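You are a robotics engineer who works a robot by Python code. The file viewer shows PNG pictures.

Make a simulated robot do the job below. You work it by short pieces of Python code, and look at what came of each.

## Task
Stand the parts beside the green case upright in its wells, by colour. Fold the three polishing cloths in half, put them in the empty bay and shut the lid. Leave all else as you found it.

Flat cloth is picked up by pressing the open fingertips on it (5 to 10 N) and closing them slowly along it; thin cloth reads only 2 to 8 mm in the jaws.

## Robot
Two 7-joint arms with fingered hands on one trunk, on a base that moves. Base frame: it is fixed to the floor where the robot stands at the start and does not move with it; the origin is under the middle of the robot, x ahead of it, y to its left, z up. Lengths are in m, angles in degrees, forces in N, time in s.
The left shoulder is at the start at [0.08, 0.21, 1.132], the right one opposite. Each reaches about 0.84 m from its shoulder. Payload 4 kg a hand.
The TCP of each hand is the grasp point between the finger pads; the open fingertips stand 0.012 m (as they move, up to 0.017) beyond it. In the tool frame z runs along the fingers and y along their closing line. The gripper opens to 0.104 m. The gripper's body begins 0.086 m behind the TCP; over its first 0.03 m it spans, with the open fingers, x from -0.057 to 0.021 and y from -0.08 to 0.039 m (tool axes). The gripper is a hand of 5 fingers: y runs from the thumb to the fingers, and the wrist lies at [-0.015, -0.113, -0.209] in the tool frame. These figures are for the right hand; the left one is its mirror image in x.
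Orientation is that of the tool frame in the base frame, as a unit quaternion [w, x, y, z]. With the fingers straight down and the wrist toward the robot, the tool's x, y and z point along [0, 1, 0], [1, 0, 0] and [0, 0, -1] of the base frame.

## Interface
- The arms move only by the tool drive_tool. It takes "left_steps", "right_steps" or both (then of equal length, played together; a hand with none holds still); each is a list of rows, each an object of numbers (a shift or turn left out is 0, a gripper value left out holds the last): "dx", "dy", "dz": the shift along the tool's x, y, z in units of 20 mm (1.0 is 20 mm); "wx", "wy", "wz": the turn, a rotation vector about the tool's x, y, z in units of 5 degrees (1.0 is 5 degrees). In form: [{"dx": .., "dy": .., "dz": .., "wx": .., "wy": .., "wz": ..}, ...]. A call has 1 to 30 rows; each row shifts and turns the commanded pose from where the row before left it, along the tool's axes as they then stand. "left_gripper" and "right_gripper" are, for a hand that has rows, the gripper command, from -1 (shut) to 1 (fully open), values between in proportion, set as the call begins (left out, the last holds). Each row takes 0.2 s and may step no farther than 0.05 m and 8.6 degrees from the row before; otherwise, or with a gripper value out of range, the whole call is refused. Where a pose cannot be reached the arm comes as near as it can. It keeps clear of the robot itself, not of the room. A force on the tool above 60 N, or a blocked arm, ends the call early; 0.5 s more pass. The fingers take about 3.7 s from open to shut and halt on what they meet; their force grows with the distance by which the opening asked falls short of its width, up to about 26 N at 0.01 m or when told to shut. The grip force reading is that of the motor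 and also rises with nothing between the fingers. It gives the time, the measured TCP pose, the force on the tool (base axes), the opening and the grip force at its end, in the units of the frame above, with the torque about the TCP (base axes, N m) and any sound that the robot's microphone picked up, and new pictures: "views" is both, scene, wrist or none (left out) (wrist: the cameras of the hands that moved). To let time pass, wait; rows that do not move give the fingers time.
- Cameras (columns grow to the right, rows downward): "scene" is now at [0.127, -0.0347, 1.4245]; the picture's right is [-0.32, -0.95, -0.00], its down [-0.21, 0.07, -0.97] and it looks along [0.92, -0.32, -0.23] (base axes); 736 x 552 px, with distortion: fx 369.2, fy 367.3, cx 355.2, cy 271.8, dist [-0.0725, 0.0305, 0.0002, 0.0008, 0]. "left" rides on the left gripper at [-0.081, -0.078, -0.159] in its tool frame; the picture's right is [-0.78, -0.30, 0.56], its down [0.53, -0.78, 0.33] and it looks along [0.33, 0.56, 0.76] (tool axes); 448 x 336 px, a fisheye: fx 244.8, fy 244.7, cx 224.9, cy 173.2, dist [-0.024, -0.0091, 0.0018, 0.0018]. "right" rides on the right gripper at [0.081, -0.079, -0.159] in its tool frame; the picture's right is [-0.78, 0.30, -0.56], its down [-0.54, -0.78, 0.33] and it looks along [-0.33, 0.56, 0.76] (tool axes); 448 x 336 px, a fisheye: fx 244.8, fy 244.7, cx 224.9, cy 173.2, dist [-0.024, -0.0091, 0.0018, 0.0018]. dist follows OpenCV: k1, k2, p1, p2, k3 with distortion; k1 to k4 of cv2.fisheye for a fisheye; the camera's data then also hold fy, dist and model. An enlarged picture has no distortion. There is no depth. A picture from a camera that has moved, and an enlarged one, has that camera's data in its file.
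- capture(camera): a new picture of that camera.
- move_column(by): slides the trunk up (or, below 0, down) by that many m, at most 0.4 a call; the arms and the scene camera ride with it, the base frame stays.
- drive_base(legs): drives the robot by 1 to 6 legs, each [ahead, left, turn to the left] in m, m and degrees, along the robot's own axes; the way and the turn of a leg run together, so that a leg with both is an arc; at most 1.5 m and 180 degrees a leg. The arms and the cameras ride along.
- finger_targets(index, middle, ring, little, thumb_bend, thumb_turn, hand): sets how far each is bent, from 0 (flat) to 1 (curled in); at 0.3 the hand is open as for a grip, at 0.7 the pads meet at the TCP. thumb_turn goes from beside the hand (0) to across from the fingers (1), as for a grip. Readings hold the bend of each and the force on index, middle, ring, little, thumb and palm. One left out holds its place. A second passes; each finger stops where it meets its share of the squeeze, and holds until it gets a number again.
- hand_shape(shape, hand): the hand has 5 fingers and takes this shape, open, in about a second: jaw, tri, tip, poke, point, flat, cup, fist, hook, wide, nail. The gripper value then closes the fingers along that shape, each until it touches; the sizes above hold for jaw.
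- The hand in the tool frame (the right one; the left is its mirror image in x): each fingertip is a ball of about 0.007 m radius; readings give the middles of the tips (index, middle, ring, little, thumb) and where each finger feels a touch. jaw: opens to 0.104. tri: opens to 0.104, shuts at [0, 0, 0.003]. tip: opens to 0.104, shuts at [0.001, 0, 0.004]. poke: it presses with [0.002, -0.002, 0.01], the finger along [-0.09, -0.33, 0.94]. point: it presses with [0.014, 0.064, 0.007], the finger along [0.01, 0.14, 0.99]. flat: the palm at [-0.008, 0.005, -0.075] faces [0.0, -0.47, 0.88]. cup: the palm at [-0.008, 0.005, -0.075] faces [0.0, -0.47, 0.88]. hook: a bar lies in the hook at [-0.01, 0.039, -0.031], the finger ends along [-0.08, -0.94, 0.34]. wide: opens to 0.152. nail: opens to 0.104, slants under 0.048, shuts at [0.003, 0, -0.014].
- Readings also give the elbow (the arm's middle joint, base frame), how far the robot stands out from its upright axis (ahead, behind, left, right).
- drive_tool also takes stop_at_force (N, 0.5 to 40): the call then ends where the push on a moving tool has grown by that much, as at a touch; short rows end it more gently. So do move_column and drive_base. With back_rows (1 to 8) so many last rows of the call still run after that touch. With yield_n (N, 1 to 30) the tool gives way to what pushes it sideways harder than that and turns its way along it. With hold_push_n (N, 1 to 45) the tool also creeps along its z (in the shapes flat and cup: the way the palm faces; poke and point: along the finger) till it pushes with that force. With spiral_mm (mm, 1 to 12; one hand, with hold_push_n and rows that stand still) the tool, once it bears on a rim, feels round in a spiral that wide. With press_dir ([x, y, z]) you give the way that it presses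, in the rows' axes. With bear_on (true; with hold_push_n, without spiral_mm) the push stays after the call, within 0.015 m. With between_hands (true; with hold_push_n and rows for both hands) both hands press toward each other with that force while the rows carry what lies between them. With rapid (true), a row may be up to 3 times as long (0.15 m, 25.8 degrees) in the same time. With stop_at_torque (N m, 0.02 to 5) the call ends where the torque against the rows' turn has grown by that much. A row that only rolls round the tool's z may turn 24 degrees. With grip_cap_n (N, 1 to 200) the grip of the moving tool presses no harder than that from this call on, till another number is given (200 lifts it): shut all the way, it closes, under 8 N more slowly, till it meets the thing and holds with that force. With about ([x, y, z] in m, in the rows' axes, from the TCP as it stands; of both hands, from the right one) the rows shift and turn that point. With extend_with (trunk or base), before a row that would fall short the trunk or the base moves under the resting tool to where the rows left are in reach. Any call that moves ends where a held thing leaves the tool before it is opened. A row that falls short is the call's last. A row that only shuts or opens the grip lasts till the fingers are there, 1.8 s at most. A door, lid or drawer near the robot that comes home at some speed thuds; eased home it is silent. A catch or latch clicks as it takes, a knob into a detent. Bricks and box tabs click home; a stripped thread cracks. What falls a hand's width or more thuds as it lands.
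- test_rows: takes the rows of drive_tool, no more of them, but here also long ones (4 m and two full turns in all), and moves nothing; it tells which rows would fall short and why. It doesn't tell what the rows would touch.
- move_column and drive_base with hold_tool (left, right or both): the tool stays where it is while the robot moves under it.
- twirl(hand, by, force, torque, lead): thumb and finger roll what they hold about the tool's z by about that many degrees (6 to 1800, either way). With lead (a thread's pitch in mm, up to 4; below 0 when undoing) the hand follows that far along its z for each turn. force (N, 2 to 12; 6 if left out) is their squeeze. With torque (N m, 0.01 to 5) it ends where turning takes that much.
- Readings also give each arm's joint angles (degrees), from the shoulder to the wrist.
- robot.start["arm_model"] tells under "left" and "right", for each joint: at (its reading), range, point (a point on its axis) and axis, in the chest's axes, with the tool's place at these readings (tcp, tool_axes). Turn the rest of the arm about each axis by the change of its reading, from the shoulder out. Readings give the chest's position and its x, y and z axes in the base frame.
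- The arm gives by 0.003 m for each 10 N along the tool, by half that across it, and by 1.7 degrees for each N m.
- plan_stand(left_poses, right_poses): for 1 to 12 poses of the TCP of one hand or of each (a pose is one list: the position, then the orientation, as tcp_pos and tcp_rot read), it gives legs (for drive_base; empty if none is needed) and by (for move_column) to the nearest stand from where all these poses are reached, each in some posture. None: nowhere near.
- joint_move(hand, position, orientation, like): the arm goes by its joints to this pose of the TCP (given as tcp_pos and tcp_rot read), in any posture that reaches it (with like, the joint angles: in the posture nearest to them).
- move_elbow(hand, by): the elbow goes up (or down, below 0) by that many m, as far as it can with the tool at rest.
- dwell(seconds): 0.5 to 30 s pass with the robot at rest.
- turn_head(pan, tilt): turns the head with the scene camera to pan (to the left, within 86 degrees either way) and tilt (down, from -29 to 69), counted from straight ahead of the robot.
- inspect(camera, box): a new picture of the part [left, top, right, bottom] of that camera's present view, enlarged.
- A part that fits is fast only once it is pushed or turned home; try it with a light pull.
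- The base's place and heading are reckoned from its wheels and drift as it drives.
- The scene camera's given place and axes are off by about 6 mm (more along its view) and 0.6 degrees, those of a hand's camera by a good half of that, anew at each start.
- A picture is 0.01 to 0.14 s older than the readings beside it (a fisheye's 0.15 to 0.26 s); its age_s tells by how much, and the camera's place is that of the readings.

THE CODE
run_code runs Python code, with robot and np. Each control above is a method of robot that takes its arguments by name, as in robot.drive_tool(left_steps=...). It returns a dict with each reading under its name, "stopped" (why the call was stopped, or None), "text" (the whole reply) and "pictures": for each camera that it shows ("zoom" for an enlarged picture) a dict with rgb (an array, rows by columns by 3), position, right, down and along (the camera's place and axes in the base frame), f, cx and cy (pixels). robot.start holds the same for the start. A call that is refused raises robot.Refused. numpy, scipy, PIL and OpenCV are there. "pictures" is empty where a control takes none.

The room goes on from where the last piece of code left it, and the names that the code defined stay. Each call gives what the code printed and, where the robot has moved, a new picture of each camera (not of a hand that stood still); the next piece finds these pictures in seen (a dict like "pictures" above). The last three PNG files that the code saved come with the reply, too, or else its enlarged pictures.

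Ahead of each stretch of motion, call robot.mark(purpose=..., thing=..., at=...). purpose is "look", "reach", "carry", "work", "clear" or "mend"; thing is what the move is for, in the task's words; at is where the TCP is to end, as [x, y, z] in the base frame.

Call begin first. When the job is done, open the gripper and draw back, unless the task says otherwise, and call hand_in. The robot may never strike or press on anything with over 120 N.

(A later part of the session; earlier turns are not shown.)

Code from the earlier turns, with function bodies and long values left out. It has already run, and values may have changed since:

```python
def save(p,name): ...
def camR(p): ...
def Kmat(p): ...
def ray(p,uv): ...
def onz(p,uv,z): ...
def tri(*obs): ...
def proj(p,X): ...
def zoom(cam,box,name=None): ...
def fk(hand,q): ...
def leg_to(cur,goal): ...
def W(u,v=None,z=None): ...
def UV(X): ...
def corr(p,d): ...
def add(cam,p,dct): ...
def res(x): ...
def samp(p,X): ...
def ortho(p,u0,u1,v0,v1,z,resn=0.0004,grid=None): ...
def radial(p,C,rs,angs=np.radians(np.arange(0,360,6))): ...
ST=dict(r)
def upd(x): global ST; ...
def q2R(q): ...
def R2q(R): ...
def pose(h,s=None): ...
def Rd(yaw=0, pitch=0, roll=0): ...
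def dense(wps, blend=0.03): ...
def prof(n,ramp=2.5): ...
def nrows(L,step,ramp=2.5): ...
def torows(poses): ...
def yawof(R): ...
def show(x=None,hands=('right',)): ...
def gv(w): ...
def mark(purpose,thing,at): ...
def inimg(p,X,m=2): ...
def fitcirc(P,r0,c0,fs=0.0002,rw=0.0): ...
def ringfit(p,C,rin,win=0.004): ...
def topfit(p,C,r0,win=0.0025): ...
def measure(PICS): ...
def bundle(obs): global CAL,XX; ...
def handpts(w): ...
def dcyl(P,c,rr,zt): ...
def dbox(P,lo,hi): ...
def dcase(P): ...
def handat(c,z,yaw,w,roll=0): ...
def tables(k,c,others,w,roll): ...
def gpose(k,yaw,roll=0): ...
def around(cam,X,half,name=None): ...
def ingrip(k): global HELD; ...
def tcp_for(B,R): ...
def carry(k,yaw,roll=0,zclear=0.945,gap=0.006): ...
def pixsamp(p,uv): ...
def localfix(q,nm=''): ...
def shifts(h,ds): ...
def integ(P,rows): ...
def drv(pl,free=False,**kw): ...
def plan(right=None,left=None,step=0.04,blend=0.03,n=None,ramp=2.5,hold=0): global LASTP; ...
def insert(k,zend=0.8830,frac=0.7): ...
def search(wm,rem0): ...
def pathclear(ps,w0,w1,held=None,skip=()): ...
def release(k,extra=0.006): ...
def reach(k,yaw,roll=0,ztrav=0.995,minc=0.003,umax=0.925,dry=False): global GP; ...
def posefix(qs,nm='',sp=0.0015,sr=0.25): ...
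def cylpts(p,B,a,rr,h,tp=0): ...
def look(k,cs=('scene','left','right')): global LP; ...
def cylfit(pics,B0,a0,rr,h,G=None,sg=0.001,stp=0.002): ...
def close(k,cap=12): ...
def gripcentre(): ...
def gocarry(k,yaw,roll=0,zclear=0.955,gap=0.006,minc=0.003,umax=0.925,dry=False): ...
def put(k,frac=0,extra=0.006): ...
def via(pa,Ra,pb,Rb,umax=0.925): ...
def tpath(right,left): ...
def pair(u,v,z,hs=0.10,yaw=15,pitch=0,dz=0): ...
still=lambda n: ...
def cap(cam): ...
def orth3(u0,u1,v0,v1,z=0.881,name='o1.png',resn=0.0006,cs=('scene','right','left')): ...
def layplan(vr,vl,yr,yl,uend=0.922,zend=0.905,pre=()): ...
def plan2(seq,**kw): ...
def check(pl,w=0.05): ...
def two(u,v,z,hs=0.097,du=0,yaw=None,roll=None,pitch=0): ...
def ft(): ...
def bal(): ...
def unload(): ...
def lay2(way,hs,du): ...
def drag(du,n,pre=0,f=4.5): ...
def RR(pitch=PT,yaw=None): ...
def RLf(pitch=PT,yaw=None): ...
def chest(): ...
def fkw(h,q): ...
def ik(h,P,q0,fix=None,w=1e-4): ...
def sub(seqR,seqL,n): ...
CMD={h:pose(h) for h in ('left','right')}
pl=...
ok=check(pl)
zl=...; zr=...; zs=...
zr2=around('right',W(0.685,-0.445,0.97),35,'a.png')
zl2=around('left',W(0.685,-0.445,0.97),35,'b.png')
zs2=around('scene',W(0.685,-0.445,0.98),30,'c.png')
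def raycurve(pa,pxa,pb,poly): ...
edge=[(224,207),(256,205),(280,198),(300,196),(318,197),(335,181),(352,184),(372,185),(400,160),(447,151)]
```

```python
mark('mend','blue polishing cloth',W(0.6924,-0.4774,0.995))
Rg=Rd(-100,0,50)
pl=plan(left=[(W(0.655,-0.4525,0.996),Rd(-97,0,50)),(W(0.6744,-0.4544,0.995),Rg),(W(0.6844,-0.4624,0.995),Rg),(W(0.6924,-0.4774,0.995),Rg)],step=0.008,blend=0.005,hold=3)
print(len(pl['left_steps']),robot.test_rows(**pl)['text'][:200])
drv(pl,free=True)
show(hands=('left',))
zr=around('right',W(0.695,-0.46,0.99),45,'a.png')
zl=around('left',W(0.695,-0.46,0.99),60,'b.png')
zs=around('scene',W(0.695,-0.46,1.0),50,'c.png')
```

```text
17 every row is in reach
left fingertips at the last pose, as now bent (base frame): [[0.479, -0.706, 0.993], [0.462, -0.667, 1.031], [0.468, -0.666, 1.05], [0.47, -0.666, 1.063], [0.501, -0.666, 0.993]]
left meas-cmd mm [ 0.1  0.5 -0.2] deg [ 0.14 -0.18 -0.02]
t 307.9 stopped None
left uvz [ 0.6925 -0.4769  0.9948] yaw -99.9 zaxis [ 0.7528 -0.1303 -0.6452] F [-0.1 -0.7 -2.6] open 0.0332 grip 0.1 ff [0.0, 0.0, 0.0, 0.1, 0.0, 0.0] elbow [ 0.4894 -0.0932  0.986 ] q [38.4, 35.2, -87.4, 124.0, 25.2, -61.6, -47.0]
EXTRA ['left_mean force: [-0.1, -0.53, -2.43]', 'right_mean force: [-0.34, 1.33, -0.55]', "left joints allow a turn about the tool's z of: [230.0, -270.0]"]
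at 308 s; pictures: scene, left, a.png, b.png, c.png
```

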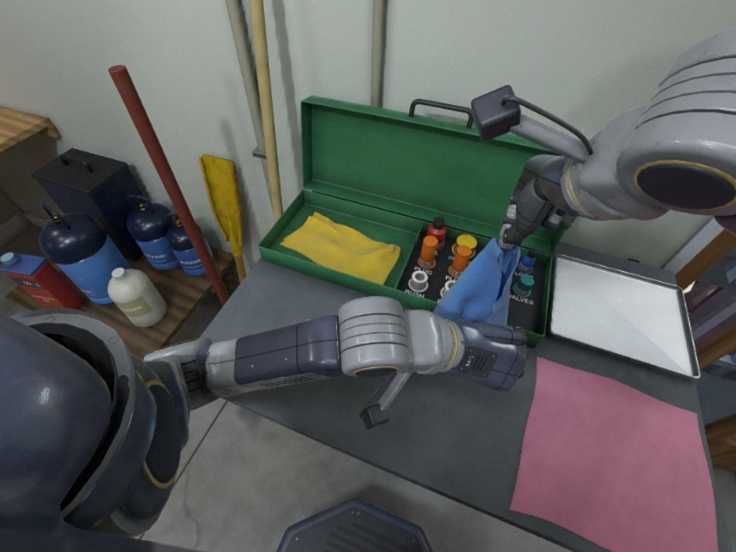

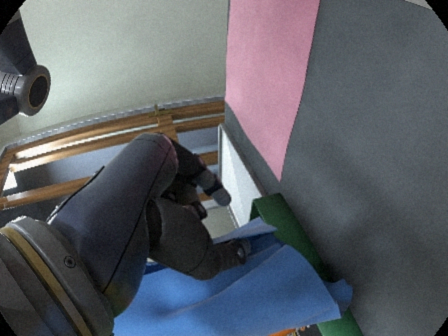

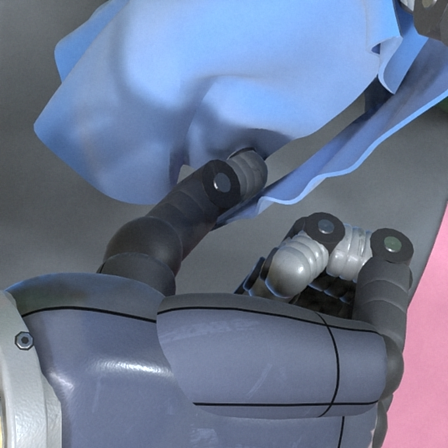

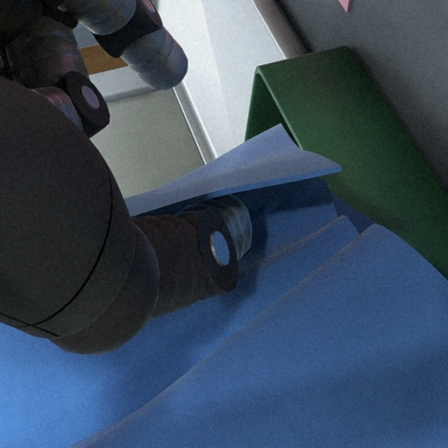

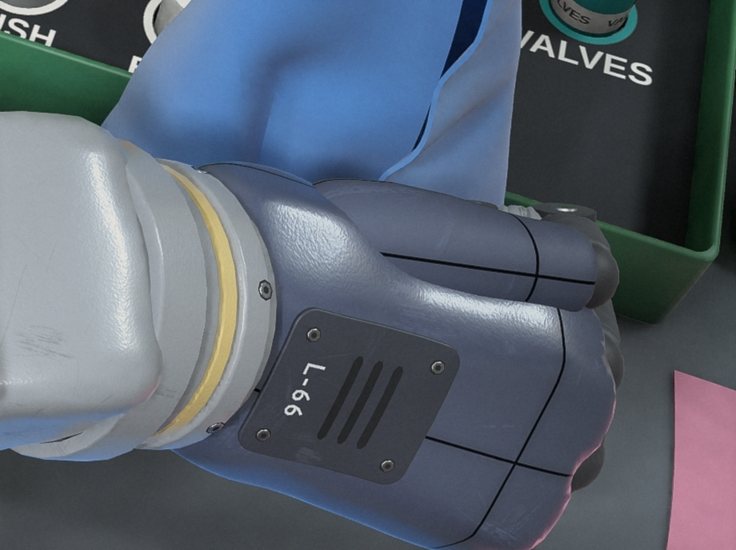

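```python
pl=plan(left=[(W(0.697,-0.470,0.995),Rg)],n=5,hold=4)
drv(pl,free=True,left_gripper=-1,grip_cap_n=10)
show(hands=('left','right'))
print(ST['left_fingertips'],ST['right_fingertips'])
zr=around('right',W(0.695,-0.46,0.99),45,'a.png')
zl=around('left',W(0.695,-0.46,0.99),45,'b.png')
```

```text
left meas-cmd mm [-0.2 -0.   0.4] deg [ 0.14 -0.18 -0.02]
t 312.0 stopped None
left uvz [ 0.6968 -0.47    0.9954] yaw -99.9 zaxis [ 0.7528 -0.1303 -0.6452] F [-0.4 -2.3 -3.3] open 0.0 grip 10.1 ff [0.0, 0.0, 0.0, 0.0, 0.0, 0.0] elbow [ 0.4874 -0.0876  0.988 ] q [40.3, 35.9, -87.6, 124.0, 27.2, -61.0, -48.3]
right uvz [ 0.7248 -0.4402  1.1673] yaw 5.0 zaxis [-0.0181  0.1534 -0.988 ] F [-0.7  1.1 -0.6] open 0.0084 grip 4.9 ff [0.0, 0.0, 0.0, 0.1, 0.1, 0.0] elbow [ 0.629 -0.781  1.276] q [26.0, 100.3, -64.4, 109.3, 73.1, -95.7, 79.0]
EXTRA ['left_mean force: [-1.12, -2.07, -3.23]', 'right_mean force: [-0.33, 1.33, -0.55]', "left joints allow a turn about the tool's z of: [230.0, -270.0]"]
[[-0.0055, 0.0013, 0.0017], [0.0078, -0.0022, -0.0594], [0.0254, -0.0041, -0.0651], [0.0365, -0.0056, -0.0702], [0.0057, -0.0062, 0.0033]] [[0.0006, 0.0132, 0.0036], [-0.01, -0.0027, -0.0558], [-0.0247, -0.0054, -0.0648], [-0.0364, -0.0059, -0.0686], [-0.0005, -0.0029, 0.0022]]
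at 312 s; pictures: scene, left, a.png, b.png
```

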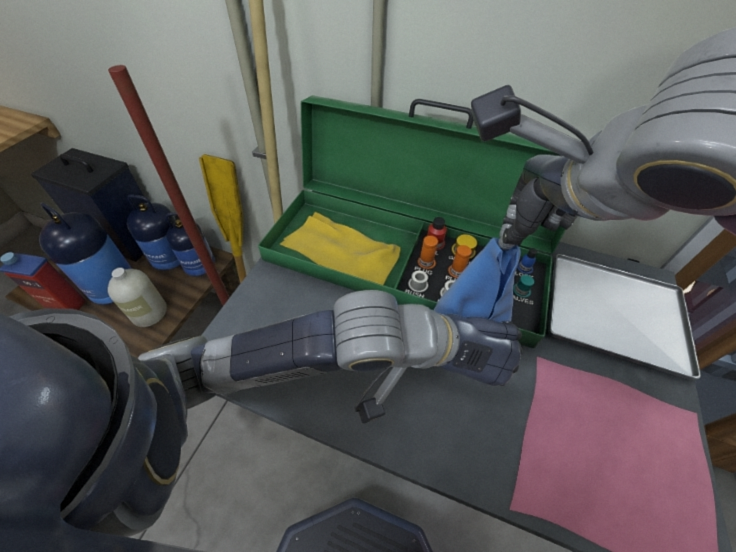

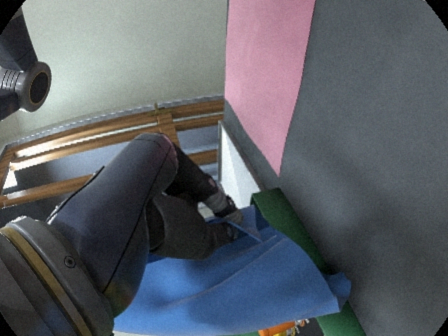

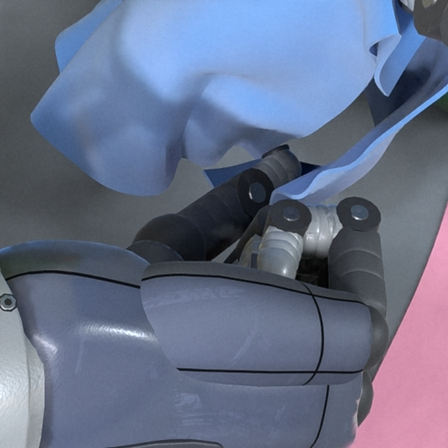

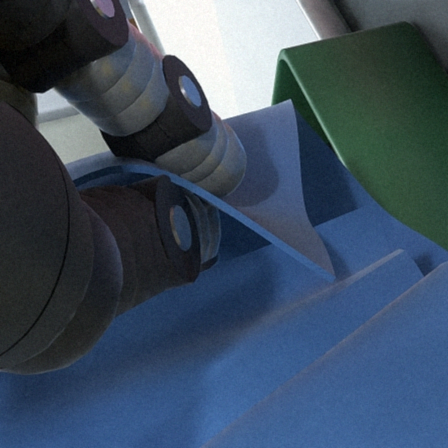

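```python
drv({'left_steps':[{'dx':0.0}]*4},left_gripper=-1,grip_cap_n=5)
show(hands=('left',))
print(ST['left_fingertips'], ST['left_bend'])
zl=around('left',W(0.695,-0.465,0.99),30,'b.png')
print([k for k in ST if k.startswith('left')])
print(ST['text'][:3000])
```

```text
t 313.4 stopped None
left uvz [ 0.6968 -0.47    0.9954] yaw -99.9 zaxis [ 0.7528 -0.1303 -0.6452] F [-0.3 -2.3 -3.3] open 0.0 grip 4.7 ff [0.0, 0.0, 0.0, 0.0, 0.0, 0.0] elbow [ 0.4874 -0.0876  0.988 ] q [40.3, 35.9, -87.6, 124.0, 27.2, -61.0, -48.3]
EXTRA ['left_mean force: [-1.08, -2.08, -3.25]', 'right_mean force: [-0.35, 1.31, -0.54]', "left joints allow a turn about the tool's z of: [230.0, -270.0]"]
[[-0.0035, 0.0029, 0.0038], [0.0084, -0.0023, -0.0581], [0.0254, -0.0041, -0.0651], [0.0365, -0.0056, -0.0702], [0.007, -0.0065, 0.0027]] [0.71, 1.0, 1.0, 1.0, 0.7, 1.0]
['left_tcp_pos', 'left_tcp_rot', 'left_wrist_force', 'left_moment', 'left_opening', 'left_grip_force', 'left_shape', 'left_bend', 'left_finger forces', 'left_fingertips', 'left_joint angles', 'left_elbow', "left joints allow a turn about the tool's z of", 'left_mean force', 'left_touch']
t: 313.4
left_tcp_pos: [0.494, -0.68, 0.9954]
left_tcp_rot: [0.108, 0.876, -0.234, 0.407]
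left_wrist_force: [-1.1, -2.1, -3.3]
left_mean force: [-1.08, -2.08, -3.25]
left_moment: [-0.3, -0.21, 0.1]
left_opening: 0.0
left_grip_force: 4.7
left_shape: tip
left_bend: [0.71, 1.0, 1.0, 1.0, 0.7, 1.0]
left_finger forces: [0.0, 0.0, 0.0, 0.0, 0.0, 0.0]
left_fingertips: [[-0.0035, 0.0029, 0.0038], [0.0084, -0.0023, -0.0581], [0.0254, -0.0041, -0.0651], [0.0365, -0.0056, -0.0702], [0.007, -0.0065, 0.0027]]
left_joint angles: [40.3, 35.9, -87.6, 124.0, 27.2, -61.0, -48.3]
left_elbow: [0.428, -0.249, 0.988]
right_tcp_pos: [0.5305, -0.6615, 1.1673]
right_tcp_rot: [-0.049, 0.791, 0.607, 0.06]
right_wrist_force: [-0.3, 1.3, -0.5]
right_mean force: [-0.35, 1.31, -0.54]
right_moment: [-0.26, -0.06, -0.14]
right_opening: 0.0084
right_grip_force: 4.7
right_shape: tip
right_bend: [0.66, 0.99, 1.0, 1.0, 0.71, 1.0]
right_finger forces: [0.0, 0.0, 0.0, 0.1, 0.0, 0.0]
right_fingertips: [[0.0006, 0.0132, 0.0036], [-0.01, -0.0027, -0.0558], [-0.0247, -0.0054, -0.0648], [-0.0364, -0.0059, -0.0686], [-0.0005, -0.0029, 0.0022]]
right_joint angles: [26.0, 100.3, -64.4, 109.3, 73.1, -95.7, 79.0]
right_elbow: [0.324, -0.949, 1.276]
left joints allow a turn about the tool's z of: [230.0, -270.0]
trunk travel left (down, up): [-0.606, 0.234]
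robot x, y, heading: [0.124, -0.499, -19.8]
stands out: [0.48, 0.27, 0.41, 0.43]
chest position: [0.1276, -0.5009, 1.2311]
chest axes: [[0.9413, -0.3374, -0.0024], [0.3374, 0.9413, 0.0001], [0.0022, -0.0009, 1.0]]
head pan, tilt: [22.1, 50.0]
at 314 s; pictures: scene, b.png
```

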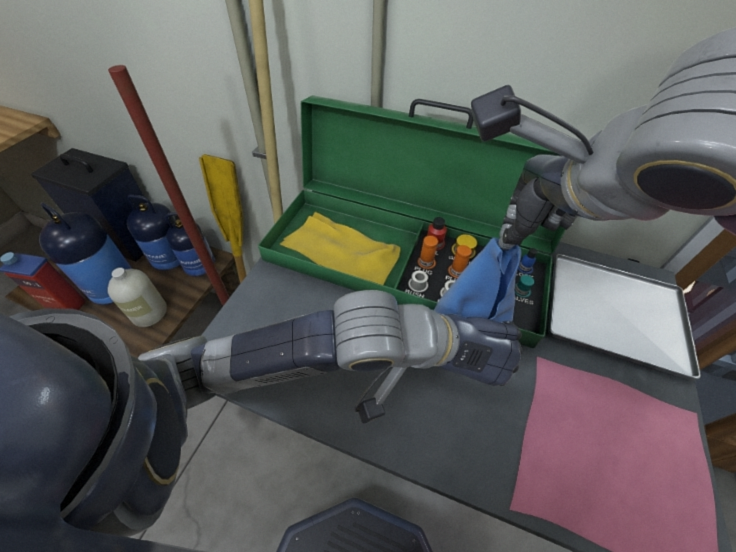

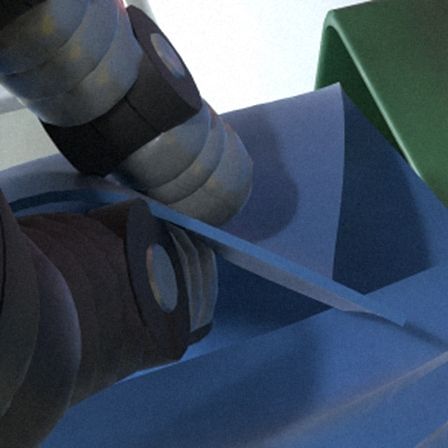

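```python
def tp(right,left):
    pl=plan(right=right,left=left,n=30)
    try:
        t='\n'.join(l for l in robot.test_rows(**pl)['text'].split('\n') if 'fingertips' not in l)
    except robot.Refused as e: t=str(e)
    return t
for ry,rp,rr in [(0,-25,0),(-30,-25,0),(-45,-25,0),(-60,-25,0),(-90,-25,0),(-45,0,0),(-60,0,0),(-60,0,20),(-90,0,0)]:
    print('R',ry,rp,rr,tpath([(W(0.745,-0.46,1.14),Rd(ry,rp,rr))],None)[:230])
for p,o in [((0.575,-0.44,1.14),(-90,0,20)),((0.575,-0.44,1.14),(-90,0,0)),((0.575,-0.44,1.14),(-90,-20,10)),((0.575,-0.44,1.14),(-90,30,10)),((0.62,-0.34,1.14),(-100,0,10)),((0.62,-0.34,1.14),(-120,0,0)),((0.575,-0.33,1.12),(-90,0,0)),((0.74,-0.29,1.13),(-100,0,0)),((0.74,-0.29,1.13),(-135,0,0)),((0.74,-0.29,1.13),(-170,0,0))]:
    print('L',p,o,tpath(None,[(W(*p),Rd(*o))])[:230])
print([ (j['range']) for j in robot.start['arm_model']['right']['joints']] if 'joints' in robot.start['arm_model']['right'] else robot.start['arm_model']['right'].keys())
```

```text
R 0 -25 0 every row is in reach
R -30 -25 0 every row is in reach
R -45 -25 0 every row is in reach
R -60 -25 0 every row is in reach
R -90 -25 0 every row is in reach
R -45 0 0 every row is in reach
R -60 0 0 right hand would fall short: row 1 (row 1: the arm would meet the robot's body; short by 0.008 m and 13.0 degrees; another posture of the arm reaches the last pose; with extend_with the robot looks for a place from which the rows 
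R -60 0 20 every row is in reach
R -90 0 0 right hand would fall short: row 1 (row 1: the arm would meet the robot's body; short by 0.018 m and 44.0 degrees; another posture of the arm reaches the last pose; with extend_with the robot looks for a place from which the rows 
L (0.575, -0.44, 1.14) (-90, 0, 20) every row is in reach
L (0.575, -0.44, 1.14) (-90, 0, 0) every row is in reach
L (0.575, -0.44, 1.14) (-90, -20, 10) every row is in reach
L (0.575, -0.44, 1.14) (-90, 30, 10) every row is in reach
L (0.62, -0.34, 1.14) (-100, 0, 10) every row is in reach
L (0.62, -0.34, 1.14) (-120, 0, 0) every row is in reach
L (0.575, -0.33, 1.12) (-90, 0, 0) every row is in reach
L (0.74, -0.29, 1.13) (-100, 0, 0) every row is in reach
L (0.74, -0.29, 1.13) (-135, 0, 0) every row is in reach
L (0.74, -0.29, 1.13) (-170, 0, 0) every row is in reach
dict_keys(['at', 'range', 'point', 'axis', 'slides', 'tcp', 'tool_axes'])
at 314 s; pictures: scene
```

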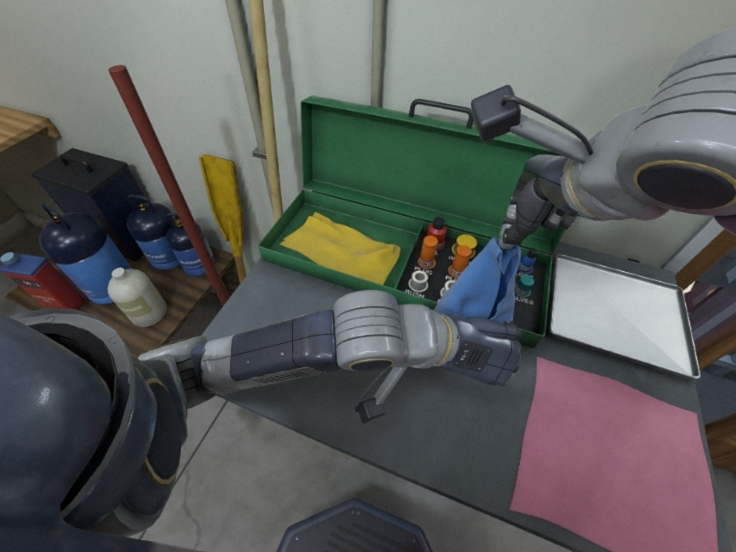

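```python
Rr1=Rd(-60,-25,0); Rl1=Rd(-90,-10,5)
rs=[(W(0.730,-0.41,1.155),Rd(-25,-12,4)),(W(0.735,-0.335,1.135),Rr1)]
ls=[(W(0.655,-0.445,1.005),Rd(-97,0,40)),(W(0.605,-0.40,1.05),Rd(-93,-4,22)),(W(0.565,-0.335,1.135),Rl1)]
pl=plan(right=rs,left=ls,step=0.02,hold=3,blend=0.05)
print(check(pl))
print([round(float(np.linalg.norm(a[0]-b[0])),3) for a,b in zip(LASTP['right'],LASTP['left'])])
lay=[(-0.40,1.07),(-0.47,0.99),(-0.52,0.905)]
print(tpath(rs+[(W(0.735,v,z),Rr1) for v,z in lay],ls[1:]+[(W(0.565,v,z),Rl1) for v,z in lay]))
```

```text
26 every row is in reach cam gap 0.306 (0.1907, 'case', 22)
True
[0.177, 0.177, 0.175, 0.174, 0.173, 0.172, 0.17, 0.168, 0.166, 0.164, 0.162, 0.161, 0.16, 0.158, 0.157, 0.156, 0.156, 0.156, 0.157, 0.159, 0.162, 0.166, 0.169, 0.17]
every row is in reach
at 314 s; pictures: scene
```

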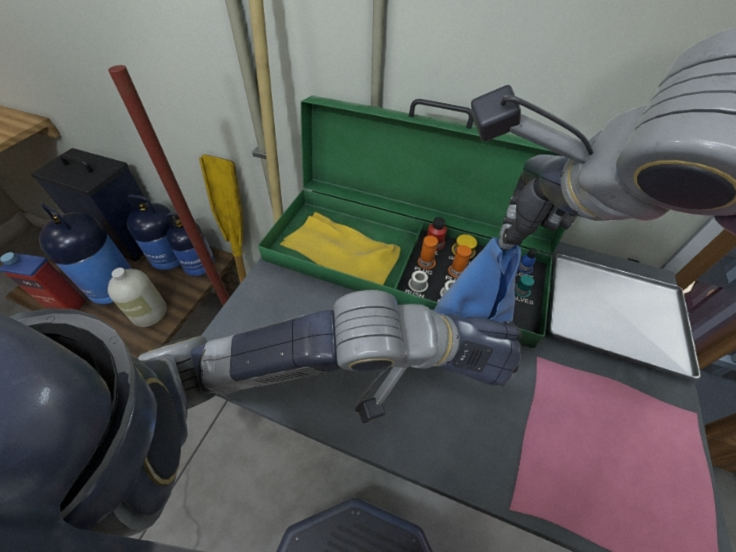

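```python
mark('mend','blue polishing cloth',W(0.568,-0.335,1.135))
ls[-1]=(W(0.569,-0.335,1.135),Rl1)
pl=plan(right=rs,left=ls,step=0.02,hold=4,blend=0.05)
drv(pl,free=True)
show(hands=('left','right'))
print(ST['left_fingertips'][0],ST['left_fingertips'][4],ST['right_fingertips'][0],ST['right_fingertips'][4])
zs=around('scene',W(0.65,-0.335,1.03),120,'a.png')
zl=around('left',W(0.65,-0.335,1.03),130,'b.png')
zr=around('right',W(0.65,-0.335,1.03),130,'c.png')
```

```text
left meas-cmd mm [ 0.3  0.4 -1.4] deg [0.   0.13 0.05]
right meas-cmd mm [-0.2  1.3  0.2] deg [-0.1   0.2  -0.03]
t 319.9 stopped None
left uvz [ 0.5693 -0.3346  1.1336] yaw -90.0 zaxis [ 0.0895  0.173  -0.9809] F [ 1.2  0.9 -0.1] open 0.0 grip 4.9 ff [0.0, 0.0, 0.0, 0.0, 0.1, 0.0] elbow [ 0.5823 -0.0094  1.197 ] q [40.8, 86.0, -49.4, 125.7, 108.6, -97.5, -3.3]
right uvz [ 0.7348 -0.3337  1.1352] yaw -60.0 zaxis [-0.2074  0.3665 -0.907 ] F [-0.  -0.8 -1.5] open 0.0084 grip 4.4 ff [0.0, 0.0, 0.0, 0.0, 0.0, 0.0] elbow [ 0.655  -0.6214  1.322 ] q [-6.8, 108.1, -85.8, 66.4, 95.9, -109.2, 133.3]
EXTRA ['left_mean force: [1.22, 0.32, 0.4]', 'right_mean force: [-0.3, -0.73, -1.54]', "left joints allow a turn about the tool's z of: [40.0, -40.0]", "right joints allow a turn about the tool's z of: [30.0, -220.0]"]
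[-0.002, 0.003, 0.0042] [0.007, -0.0065, 0.0027] [0.0006, 0.0132, 0.0036] [-0.0005, -0.0029, 0.0022]
at 321 s; pictures: scene, right, left, a.png, b.png, c.png
```

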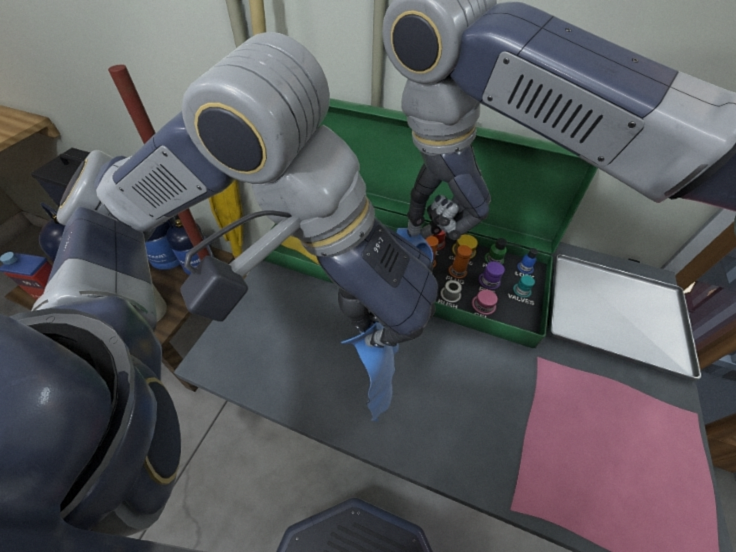

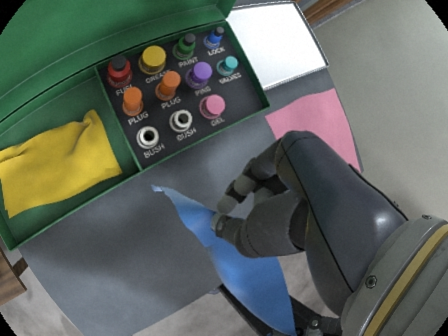

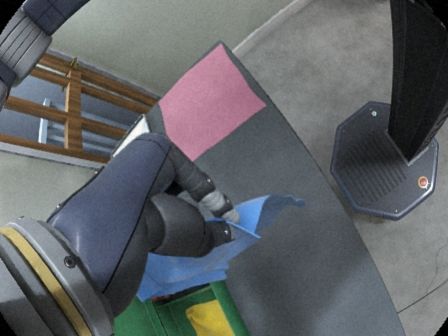

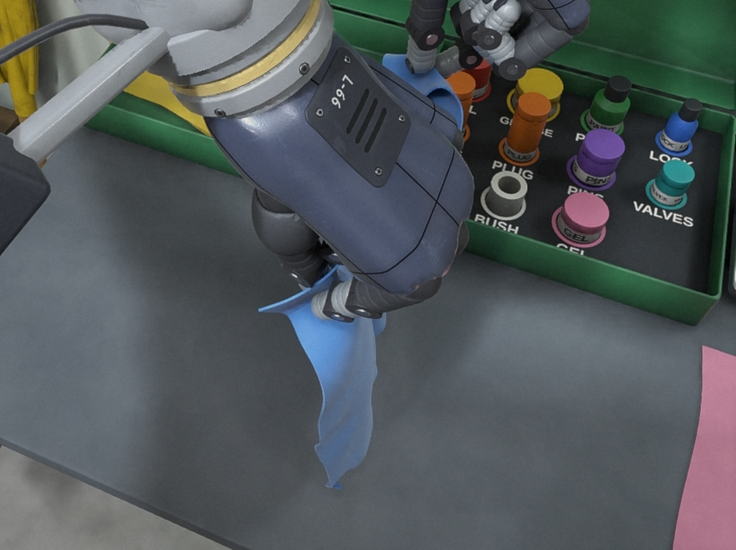

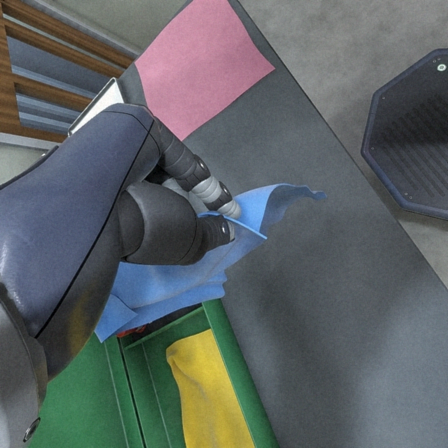

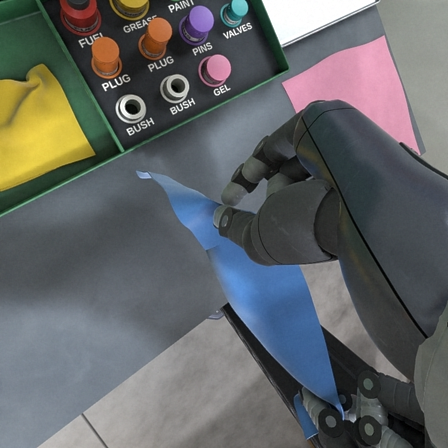

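```python
for nm,o in {'near-bot':((zs,(335,488)),(zl,(328,197)),(zr,(215,318))),'far-bot':((zl,(224,297)),(zr,(137,173))),'B':((zs,(260,310)),(zl,(267,238)))}.items():
    X,r=tri(*o); print(nm,UV(X),r)
zr=around('right',W(0.735,-0.335,1.12),50,'a.png')
zl=around('left',W(0.735,-0.335,1.08),70,'b.png')
zs=around('scene',W(0.735,-0.335,1.13),35,'c.png')
```

```text
near-bot [ 0.5489 -0.3336  0.943 ] [0.0225, 0.0097, 0.032]
far-bot [ 0.7594 -0.304   0.9088] [0.0016, 0.0016]
B [ 0.5531 -0.3107  1.1282] [0.0011, 0.0011]
at 321 s; pictures: a.png, b.png, c.png
```

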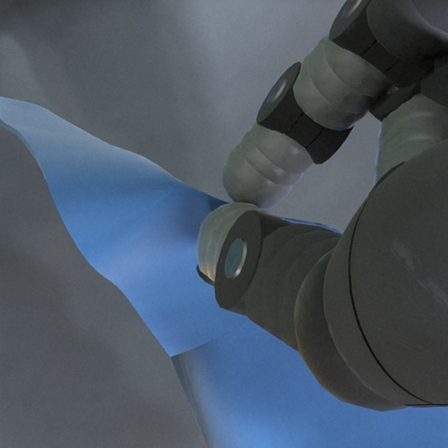

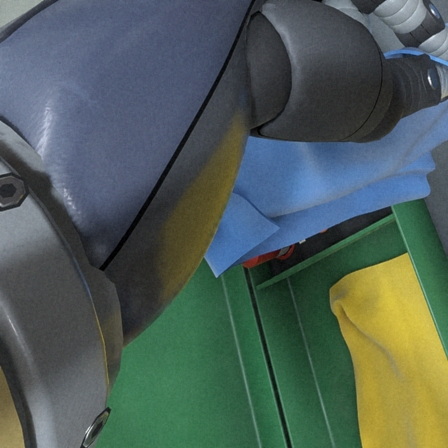

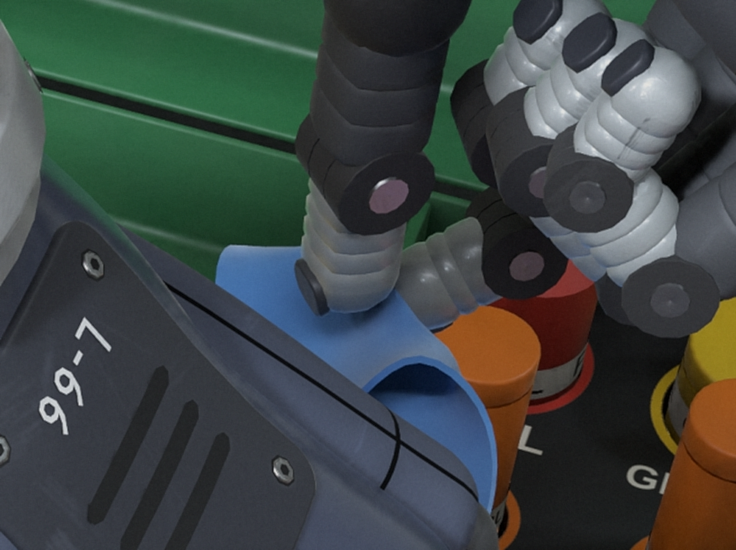

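```python
zs=around('scene',W(0.53,-0.36,0.90),40,'a.png')
zl=around('left',W(0.53,-0.36,0.90),40,'b.png')
print(UV(zs['position']),UV(zl['position']))
```

```text
[ 0.3918 -0.3951  1.4625] [ 0.4724 -0.2857  1.2957]
at 321 s; pictures: a.png, b.png
```

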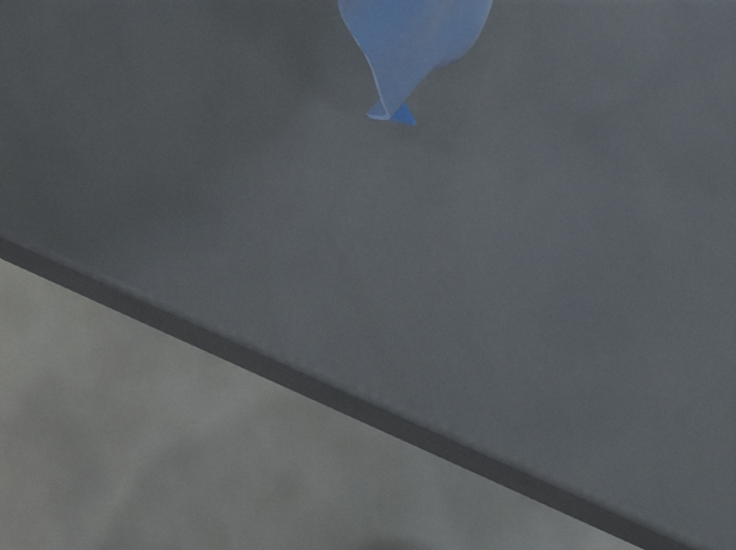

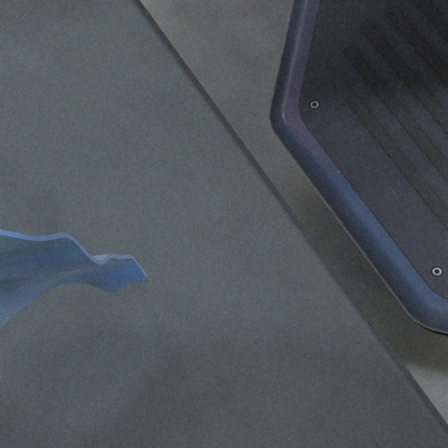

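```python
X,r=tri((zs,(416,124)),(zl,(148,279))); print(UV(X),r)
way=[(-0.315,1.128),(-0.335,1.085),(-0.405,1.03),(-0.47,0.965),(-0.508,0.912)]
rs2=[(W(0.737,v,z),Rr1) for v,z in way]; ls2=[(W(0.568,v,z),Rd(-90,-10-3*i,5)) for i,(v,z) in enumerate(way)]
pl=plan(right=rs2,left=ls2,step=0.02,hold=2,blend=0.03)
print(check(pl))
```

```text
[ 0.5641 -0.3555  0.8879] [0.0038, 0.0038]
21 every row is in reach cam gap 0.329 (0.0095, 'case', 18)
True
at 321 s; pictures: scene
```

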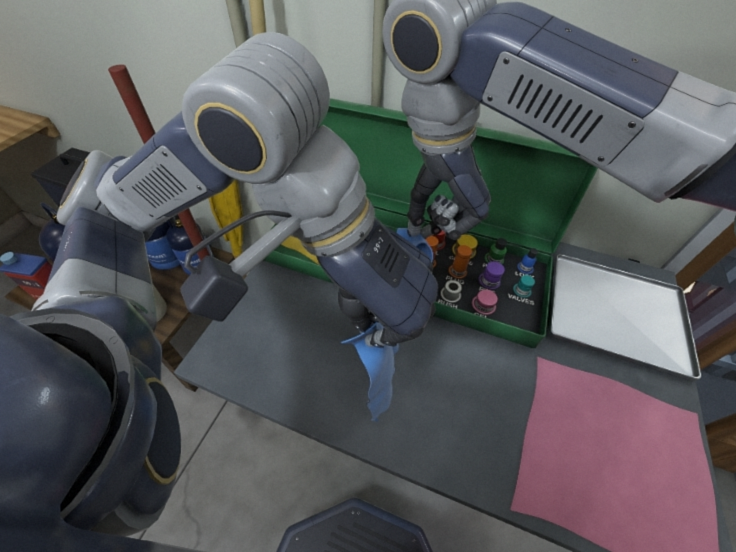

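```python
way=[(-0.28,1.135),(-0.295,1.09),(-0.375,1.03),(-0.455,0.965),(-0.505,0.915)]
Rr2=Rd(-70,-25,0)
rs2=[(W(0.735,v,z),Rr1 if i<2 else Rr2) for i,(v,z) in enumerate(way)]; ls2=[(W(0.565 if i<1 else 0.560,v,z),Rd(-90,-10-3*i,5)) for i,(v,z) in enumerate(way)]
pl=plan(right=rs2,left=ls2,step=0.02,hold=2,blend=0.03)
ok=check(pl,0.02)
if ok:
    mark('mend','blue polishing cloth',rs2[-1][0])
    drv(pl,free=True)
    show(hands=('left','right'))
    orth3(0.49,0.81,-0.60,-0.22)
```

```text
24 every row is in reach cam gap 0.329 (0.0227, 'case', 21)
left meas-cmd mm [0.7 0.3 0. ] deg [-0.27  0.   -0.08]
right meas-cmd mm [0.5 0.3 0. ] deg [ 0.07  0.06 -0.25]
t 327.0 stopped None
left uvz [ 0.5607 -0.5047  0.915 ] yaw -89.9 zaxis [ 0.0872  0.3688 -0.9254] F [ 1.1 -0.3  1.6] open 0.0 grip 5.0 ff [0.0, 0.1, 0.0, 0.0, 0.1, 0.0] elbow [ 0.6487 -0.1917  1.128 ] q [0.7, 69.9, -92.3, 106.0, 62.1, -79.5, 12.8]
right uvz [ 0.7355 -0.5047  0.915 ] yaw -69.7 zaxis [-0.1439  0.3985 -0.9058] F [-0.4  0.1 -0.6] open 0.0084 grip 3.6 ff [0.0, 0.1, 0.1, 0.0, 0.1, 0.1] elbow [ 0.6343 -0.778   1.221 ] q [24.8, 87.3, -103.4, 94.2, 78.4, -86.0, 141.6]
EXTRA ['left_mean force: [1.42, -0.23, 0.85]', 'right_mean force: [-0.21, 1.04, -0.12]', "left joints allow a turn about the tool's z of: [40.0, -160.0]", "right joints allow a turn about the tool's z of: [60.0, -330.0]"]
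at 327 s; pictures: scene, right, left, o1.png
```

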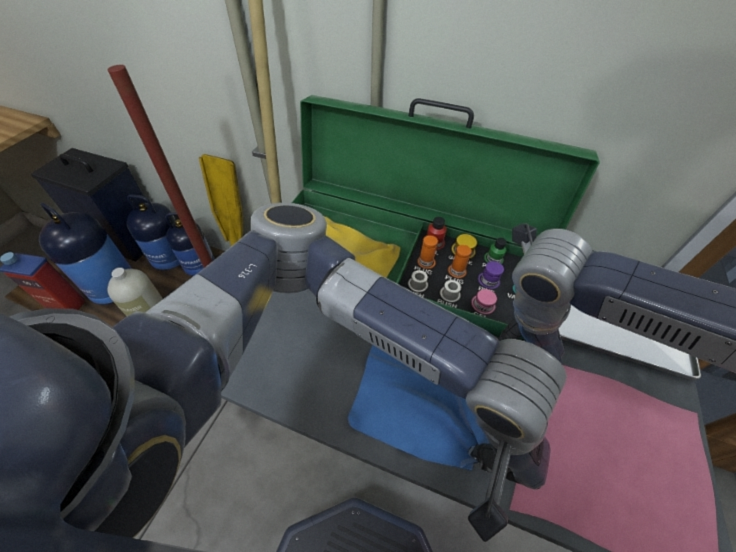

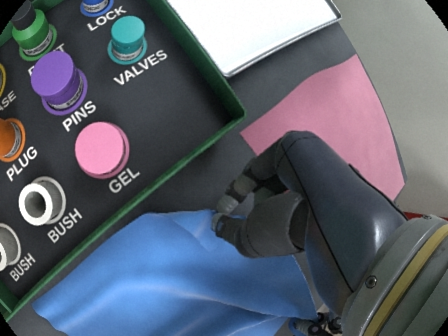

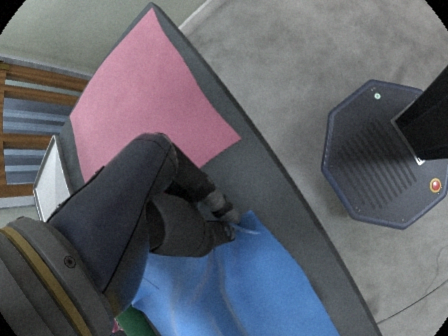

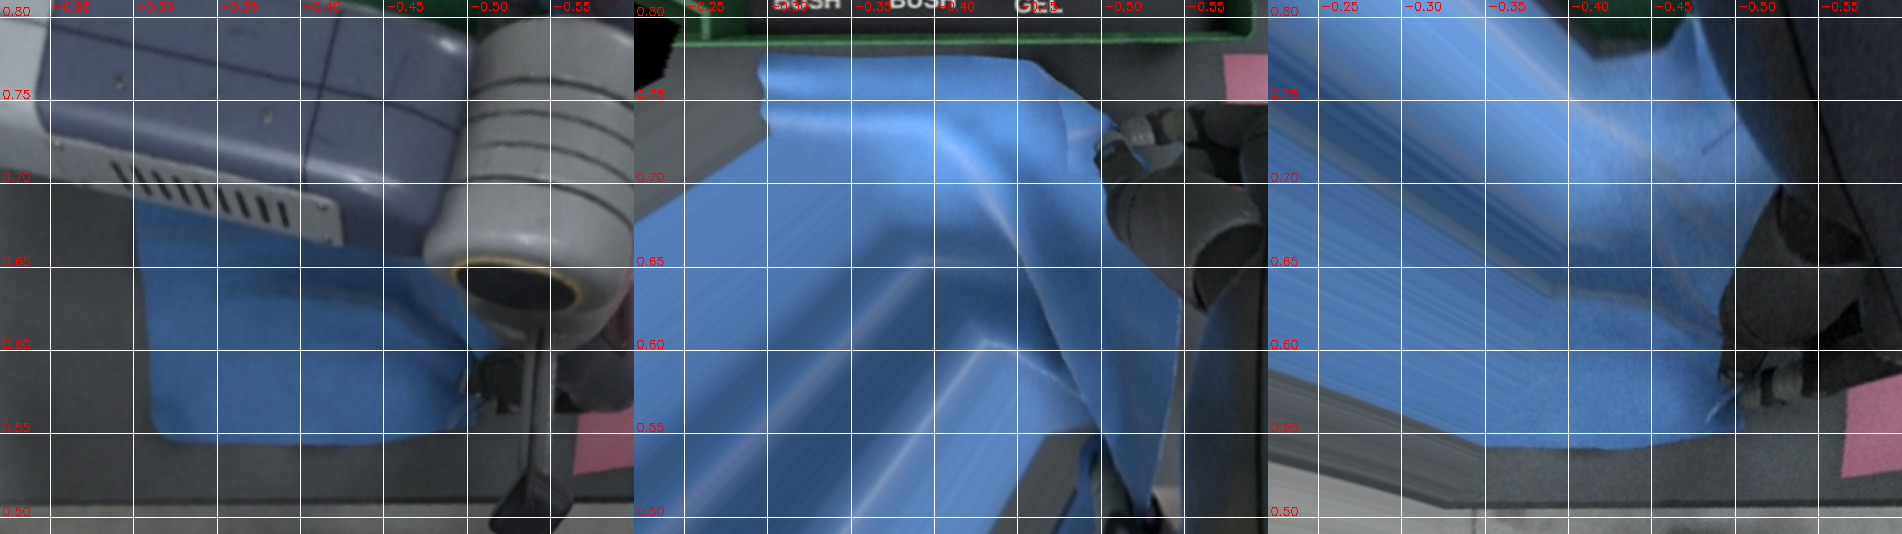

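```python
zs=around('scene',W(0.60,-0.41,0.88),75,'a.png')
zl=around('left',W(0.60,-0.47,0.89),85,'b.png')
zr=around('right',W(0.68,-0.47,0.89),100,'c.png')
```

```text
at 327 s; pictures: a.png, b.png, c.png
```

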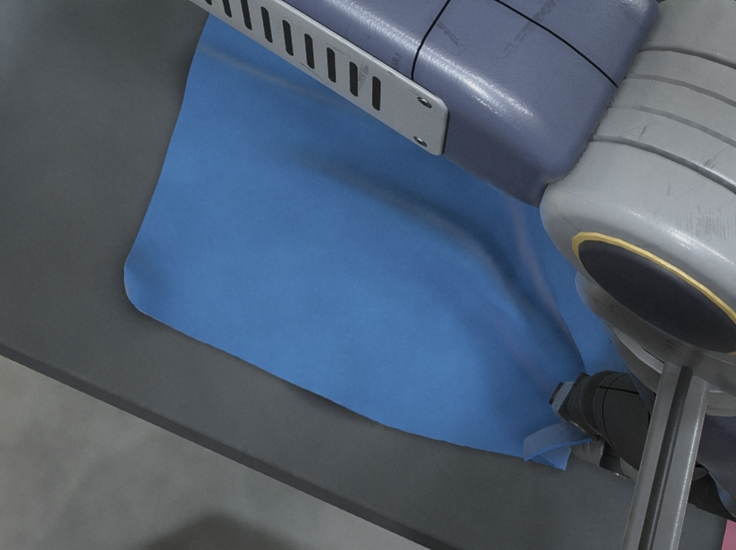

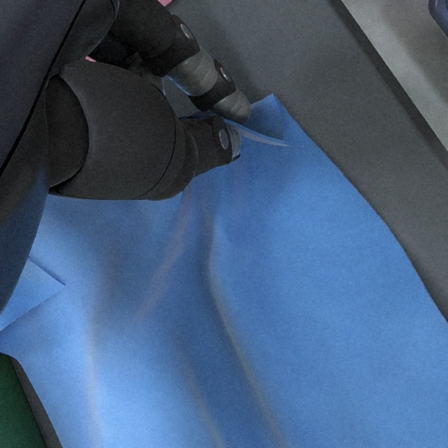

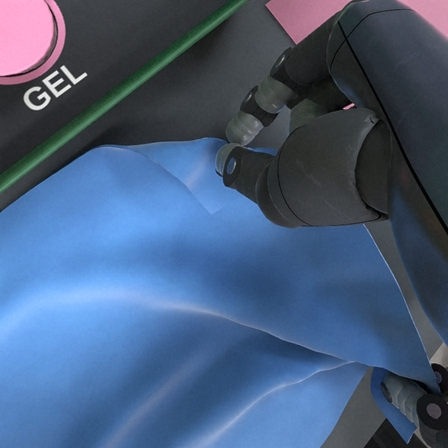

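```python
Rl2=Rd(-90,-32,5); Rr3=Rd(-70,-32,0)
pl=plan(right=[(W(0.738,-0.513,0.907),Rr3)],left=[(W(0.546,-0.522,0.907),Rl2)],step=0.008,hold=1)
if check(pl,0.03):
    drv(pl,free=True)
    zl=around('left',W(0.58,-0.49,0.89),85,'b.png')
    zr=around('right',W(0.68,-0.47,0.89),100,'c.png')
    zs=around('scene',W(0.60,-0.41,0.88),75,'a.png')
    show(hands=('left','right'))
```

```text
11 every row is in reach cam gap 0.344 (0.0158, 'case', 9)
left meas-cmd mm [-0.1 -0.6 -0.3] deg [-0.08  0.09 -0.11]
right meas-cmd mm [-0.2 -0.6  0. ] deg [-0.09 -0.11  0.03]
t 329.4 stopped None
left uvz [ 0.5459 -0.5226  0.9067] yaw -89.9 zaxis [ 0.0888  0.5266 -0.8455] F [1.7 1.4 0.7] open 0.0 grip 5.1 ff [0.0, 0.1, 0.0, 0.1, 0.1, 0.0] elbow [ 0.6502 -0.2571  1.136 ] q [-12.4, 71.6, -91.4, 95.9, 65.8, -86.9, 15.4]
right uvz [ 0.7378 -0.5136  0.907 ] yaw -70.0 zaxis [-0.1826  0.496  -0.8489] F [-1.7  0.5  0.7] open 0.0084 grip 4.7 ff [0.0, 0.1, 0.1, 0.0, 0.0, 0.0] elbow [ 0.6177 -0.8053  1.205 ] q [30.7, 84.4, -102.3, 93.6, 79.7, -81.8, 135.0]
EXTRA ["left joints allow a turn about the tool's z of: [110.0, -140.0]", "right joints allow a turn about the tool's z of: [70.0, -340.0]"]
at 330 s; pictures: scene, right, left, b.png, c.png, a.png
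```

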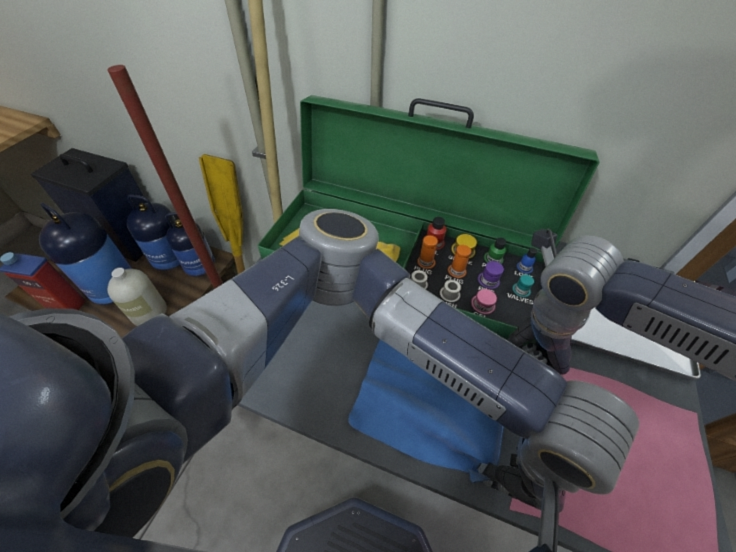

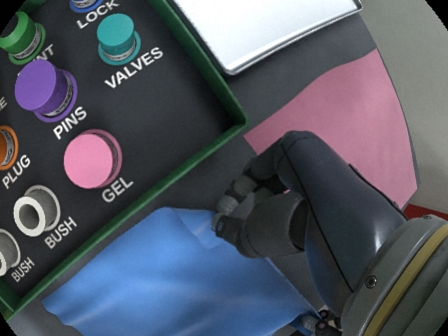

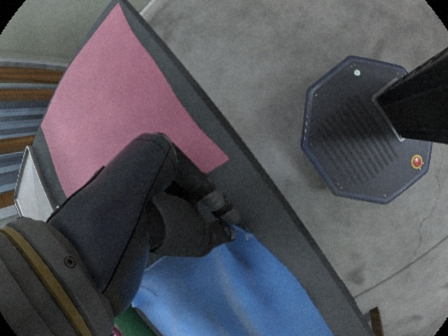

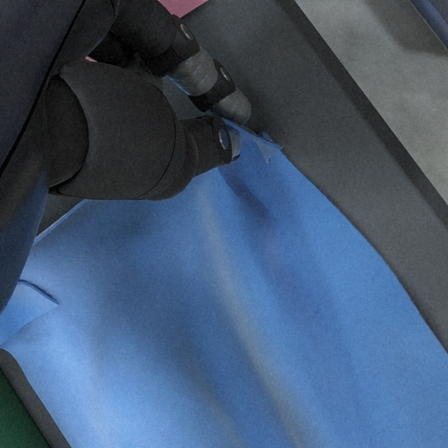

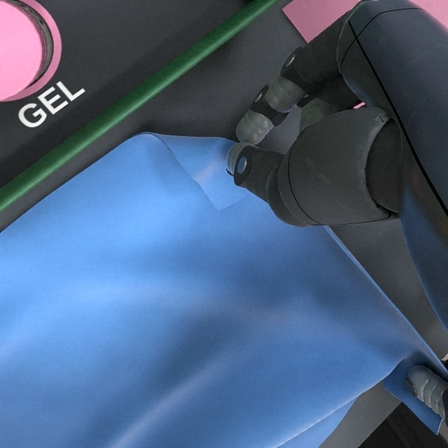

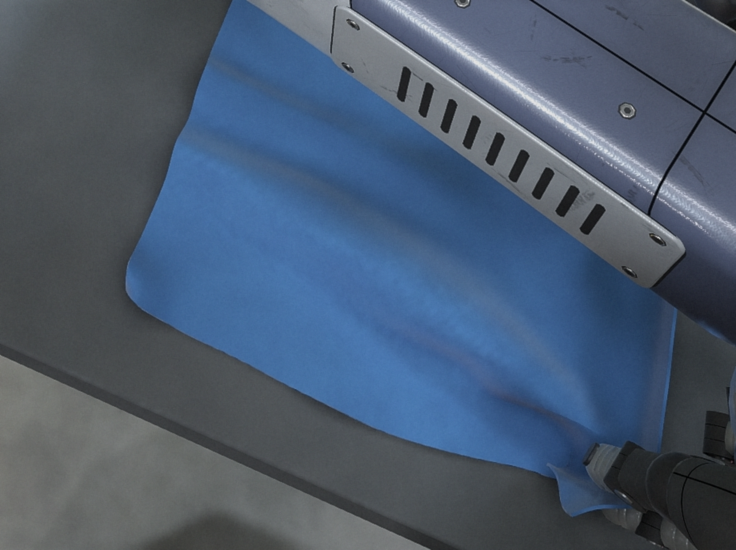

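```python
mark('clear','blue polishing cloth',W(0.735,-0.545,0.94))
drv(still(2),left_gripper=gv(0.022),right_gripper=gv(0.022))
r_,l_=two(0.655,-0.42,1.0,yaw=5,roll=9,pitch=-0.2)
pl=plan(right=[(W(0.735,-0.540,0.922),Rr3),(W(0.72,-0.55,0.97),Rd(-50,-22,2)),r_],left=[(W(0.546,-0.550,0.922),Rl2),(W(0.56,-0.53,0.975),Rd(-80,-20,3)),(W(0.61,-0.41,1.01),Rd(-45,-8,-3)),l_],step=0.03,blend=0.02,hold=2)
if check(pl,0.03):
    print([round(float(np.linalg.norm(a[0]-b[0])),3) for a,b in zip(LASTP['right'],LASTP['left'])])
```

```text
24 every row is in reach cam gap 0.090 (0.0162, 'case', 0)
[0.192, 0.192, 0.19, 0.184, 0.177, 0.171, 0.164, 0.158, 0.153, 0.149, 0.148, 0.148, 0.151, 0.154, 0.156, 0.159, 0.162, 0.167, 0.173, 0.18, 0.187, 0.192, 0.194]
at 331 s; pictures: scene, right, left
```

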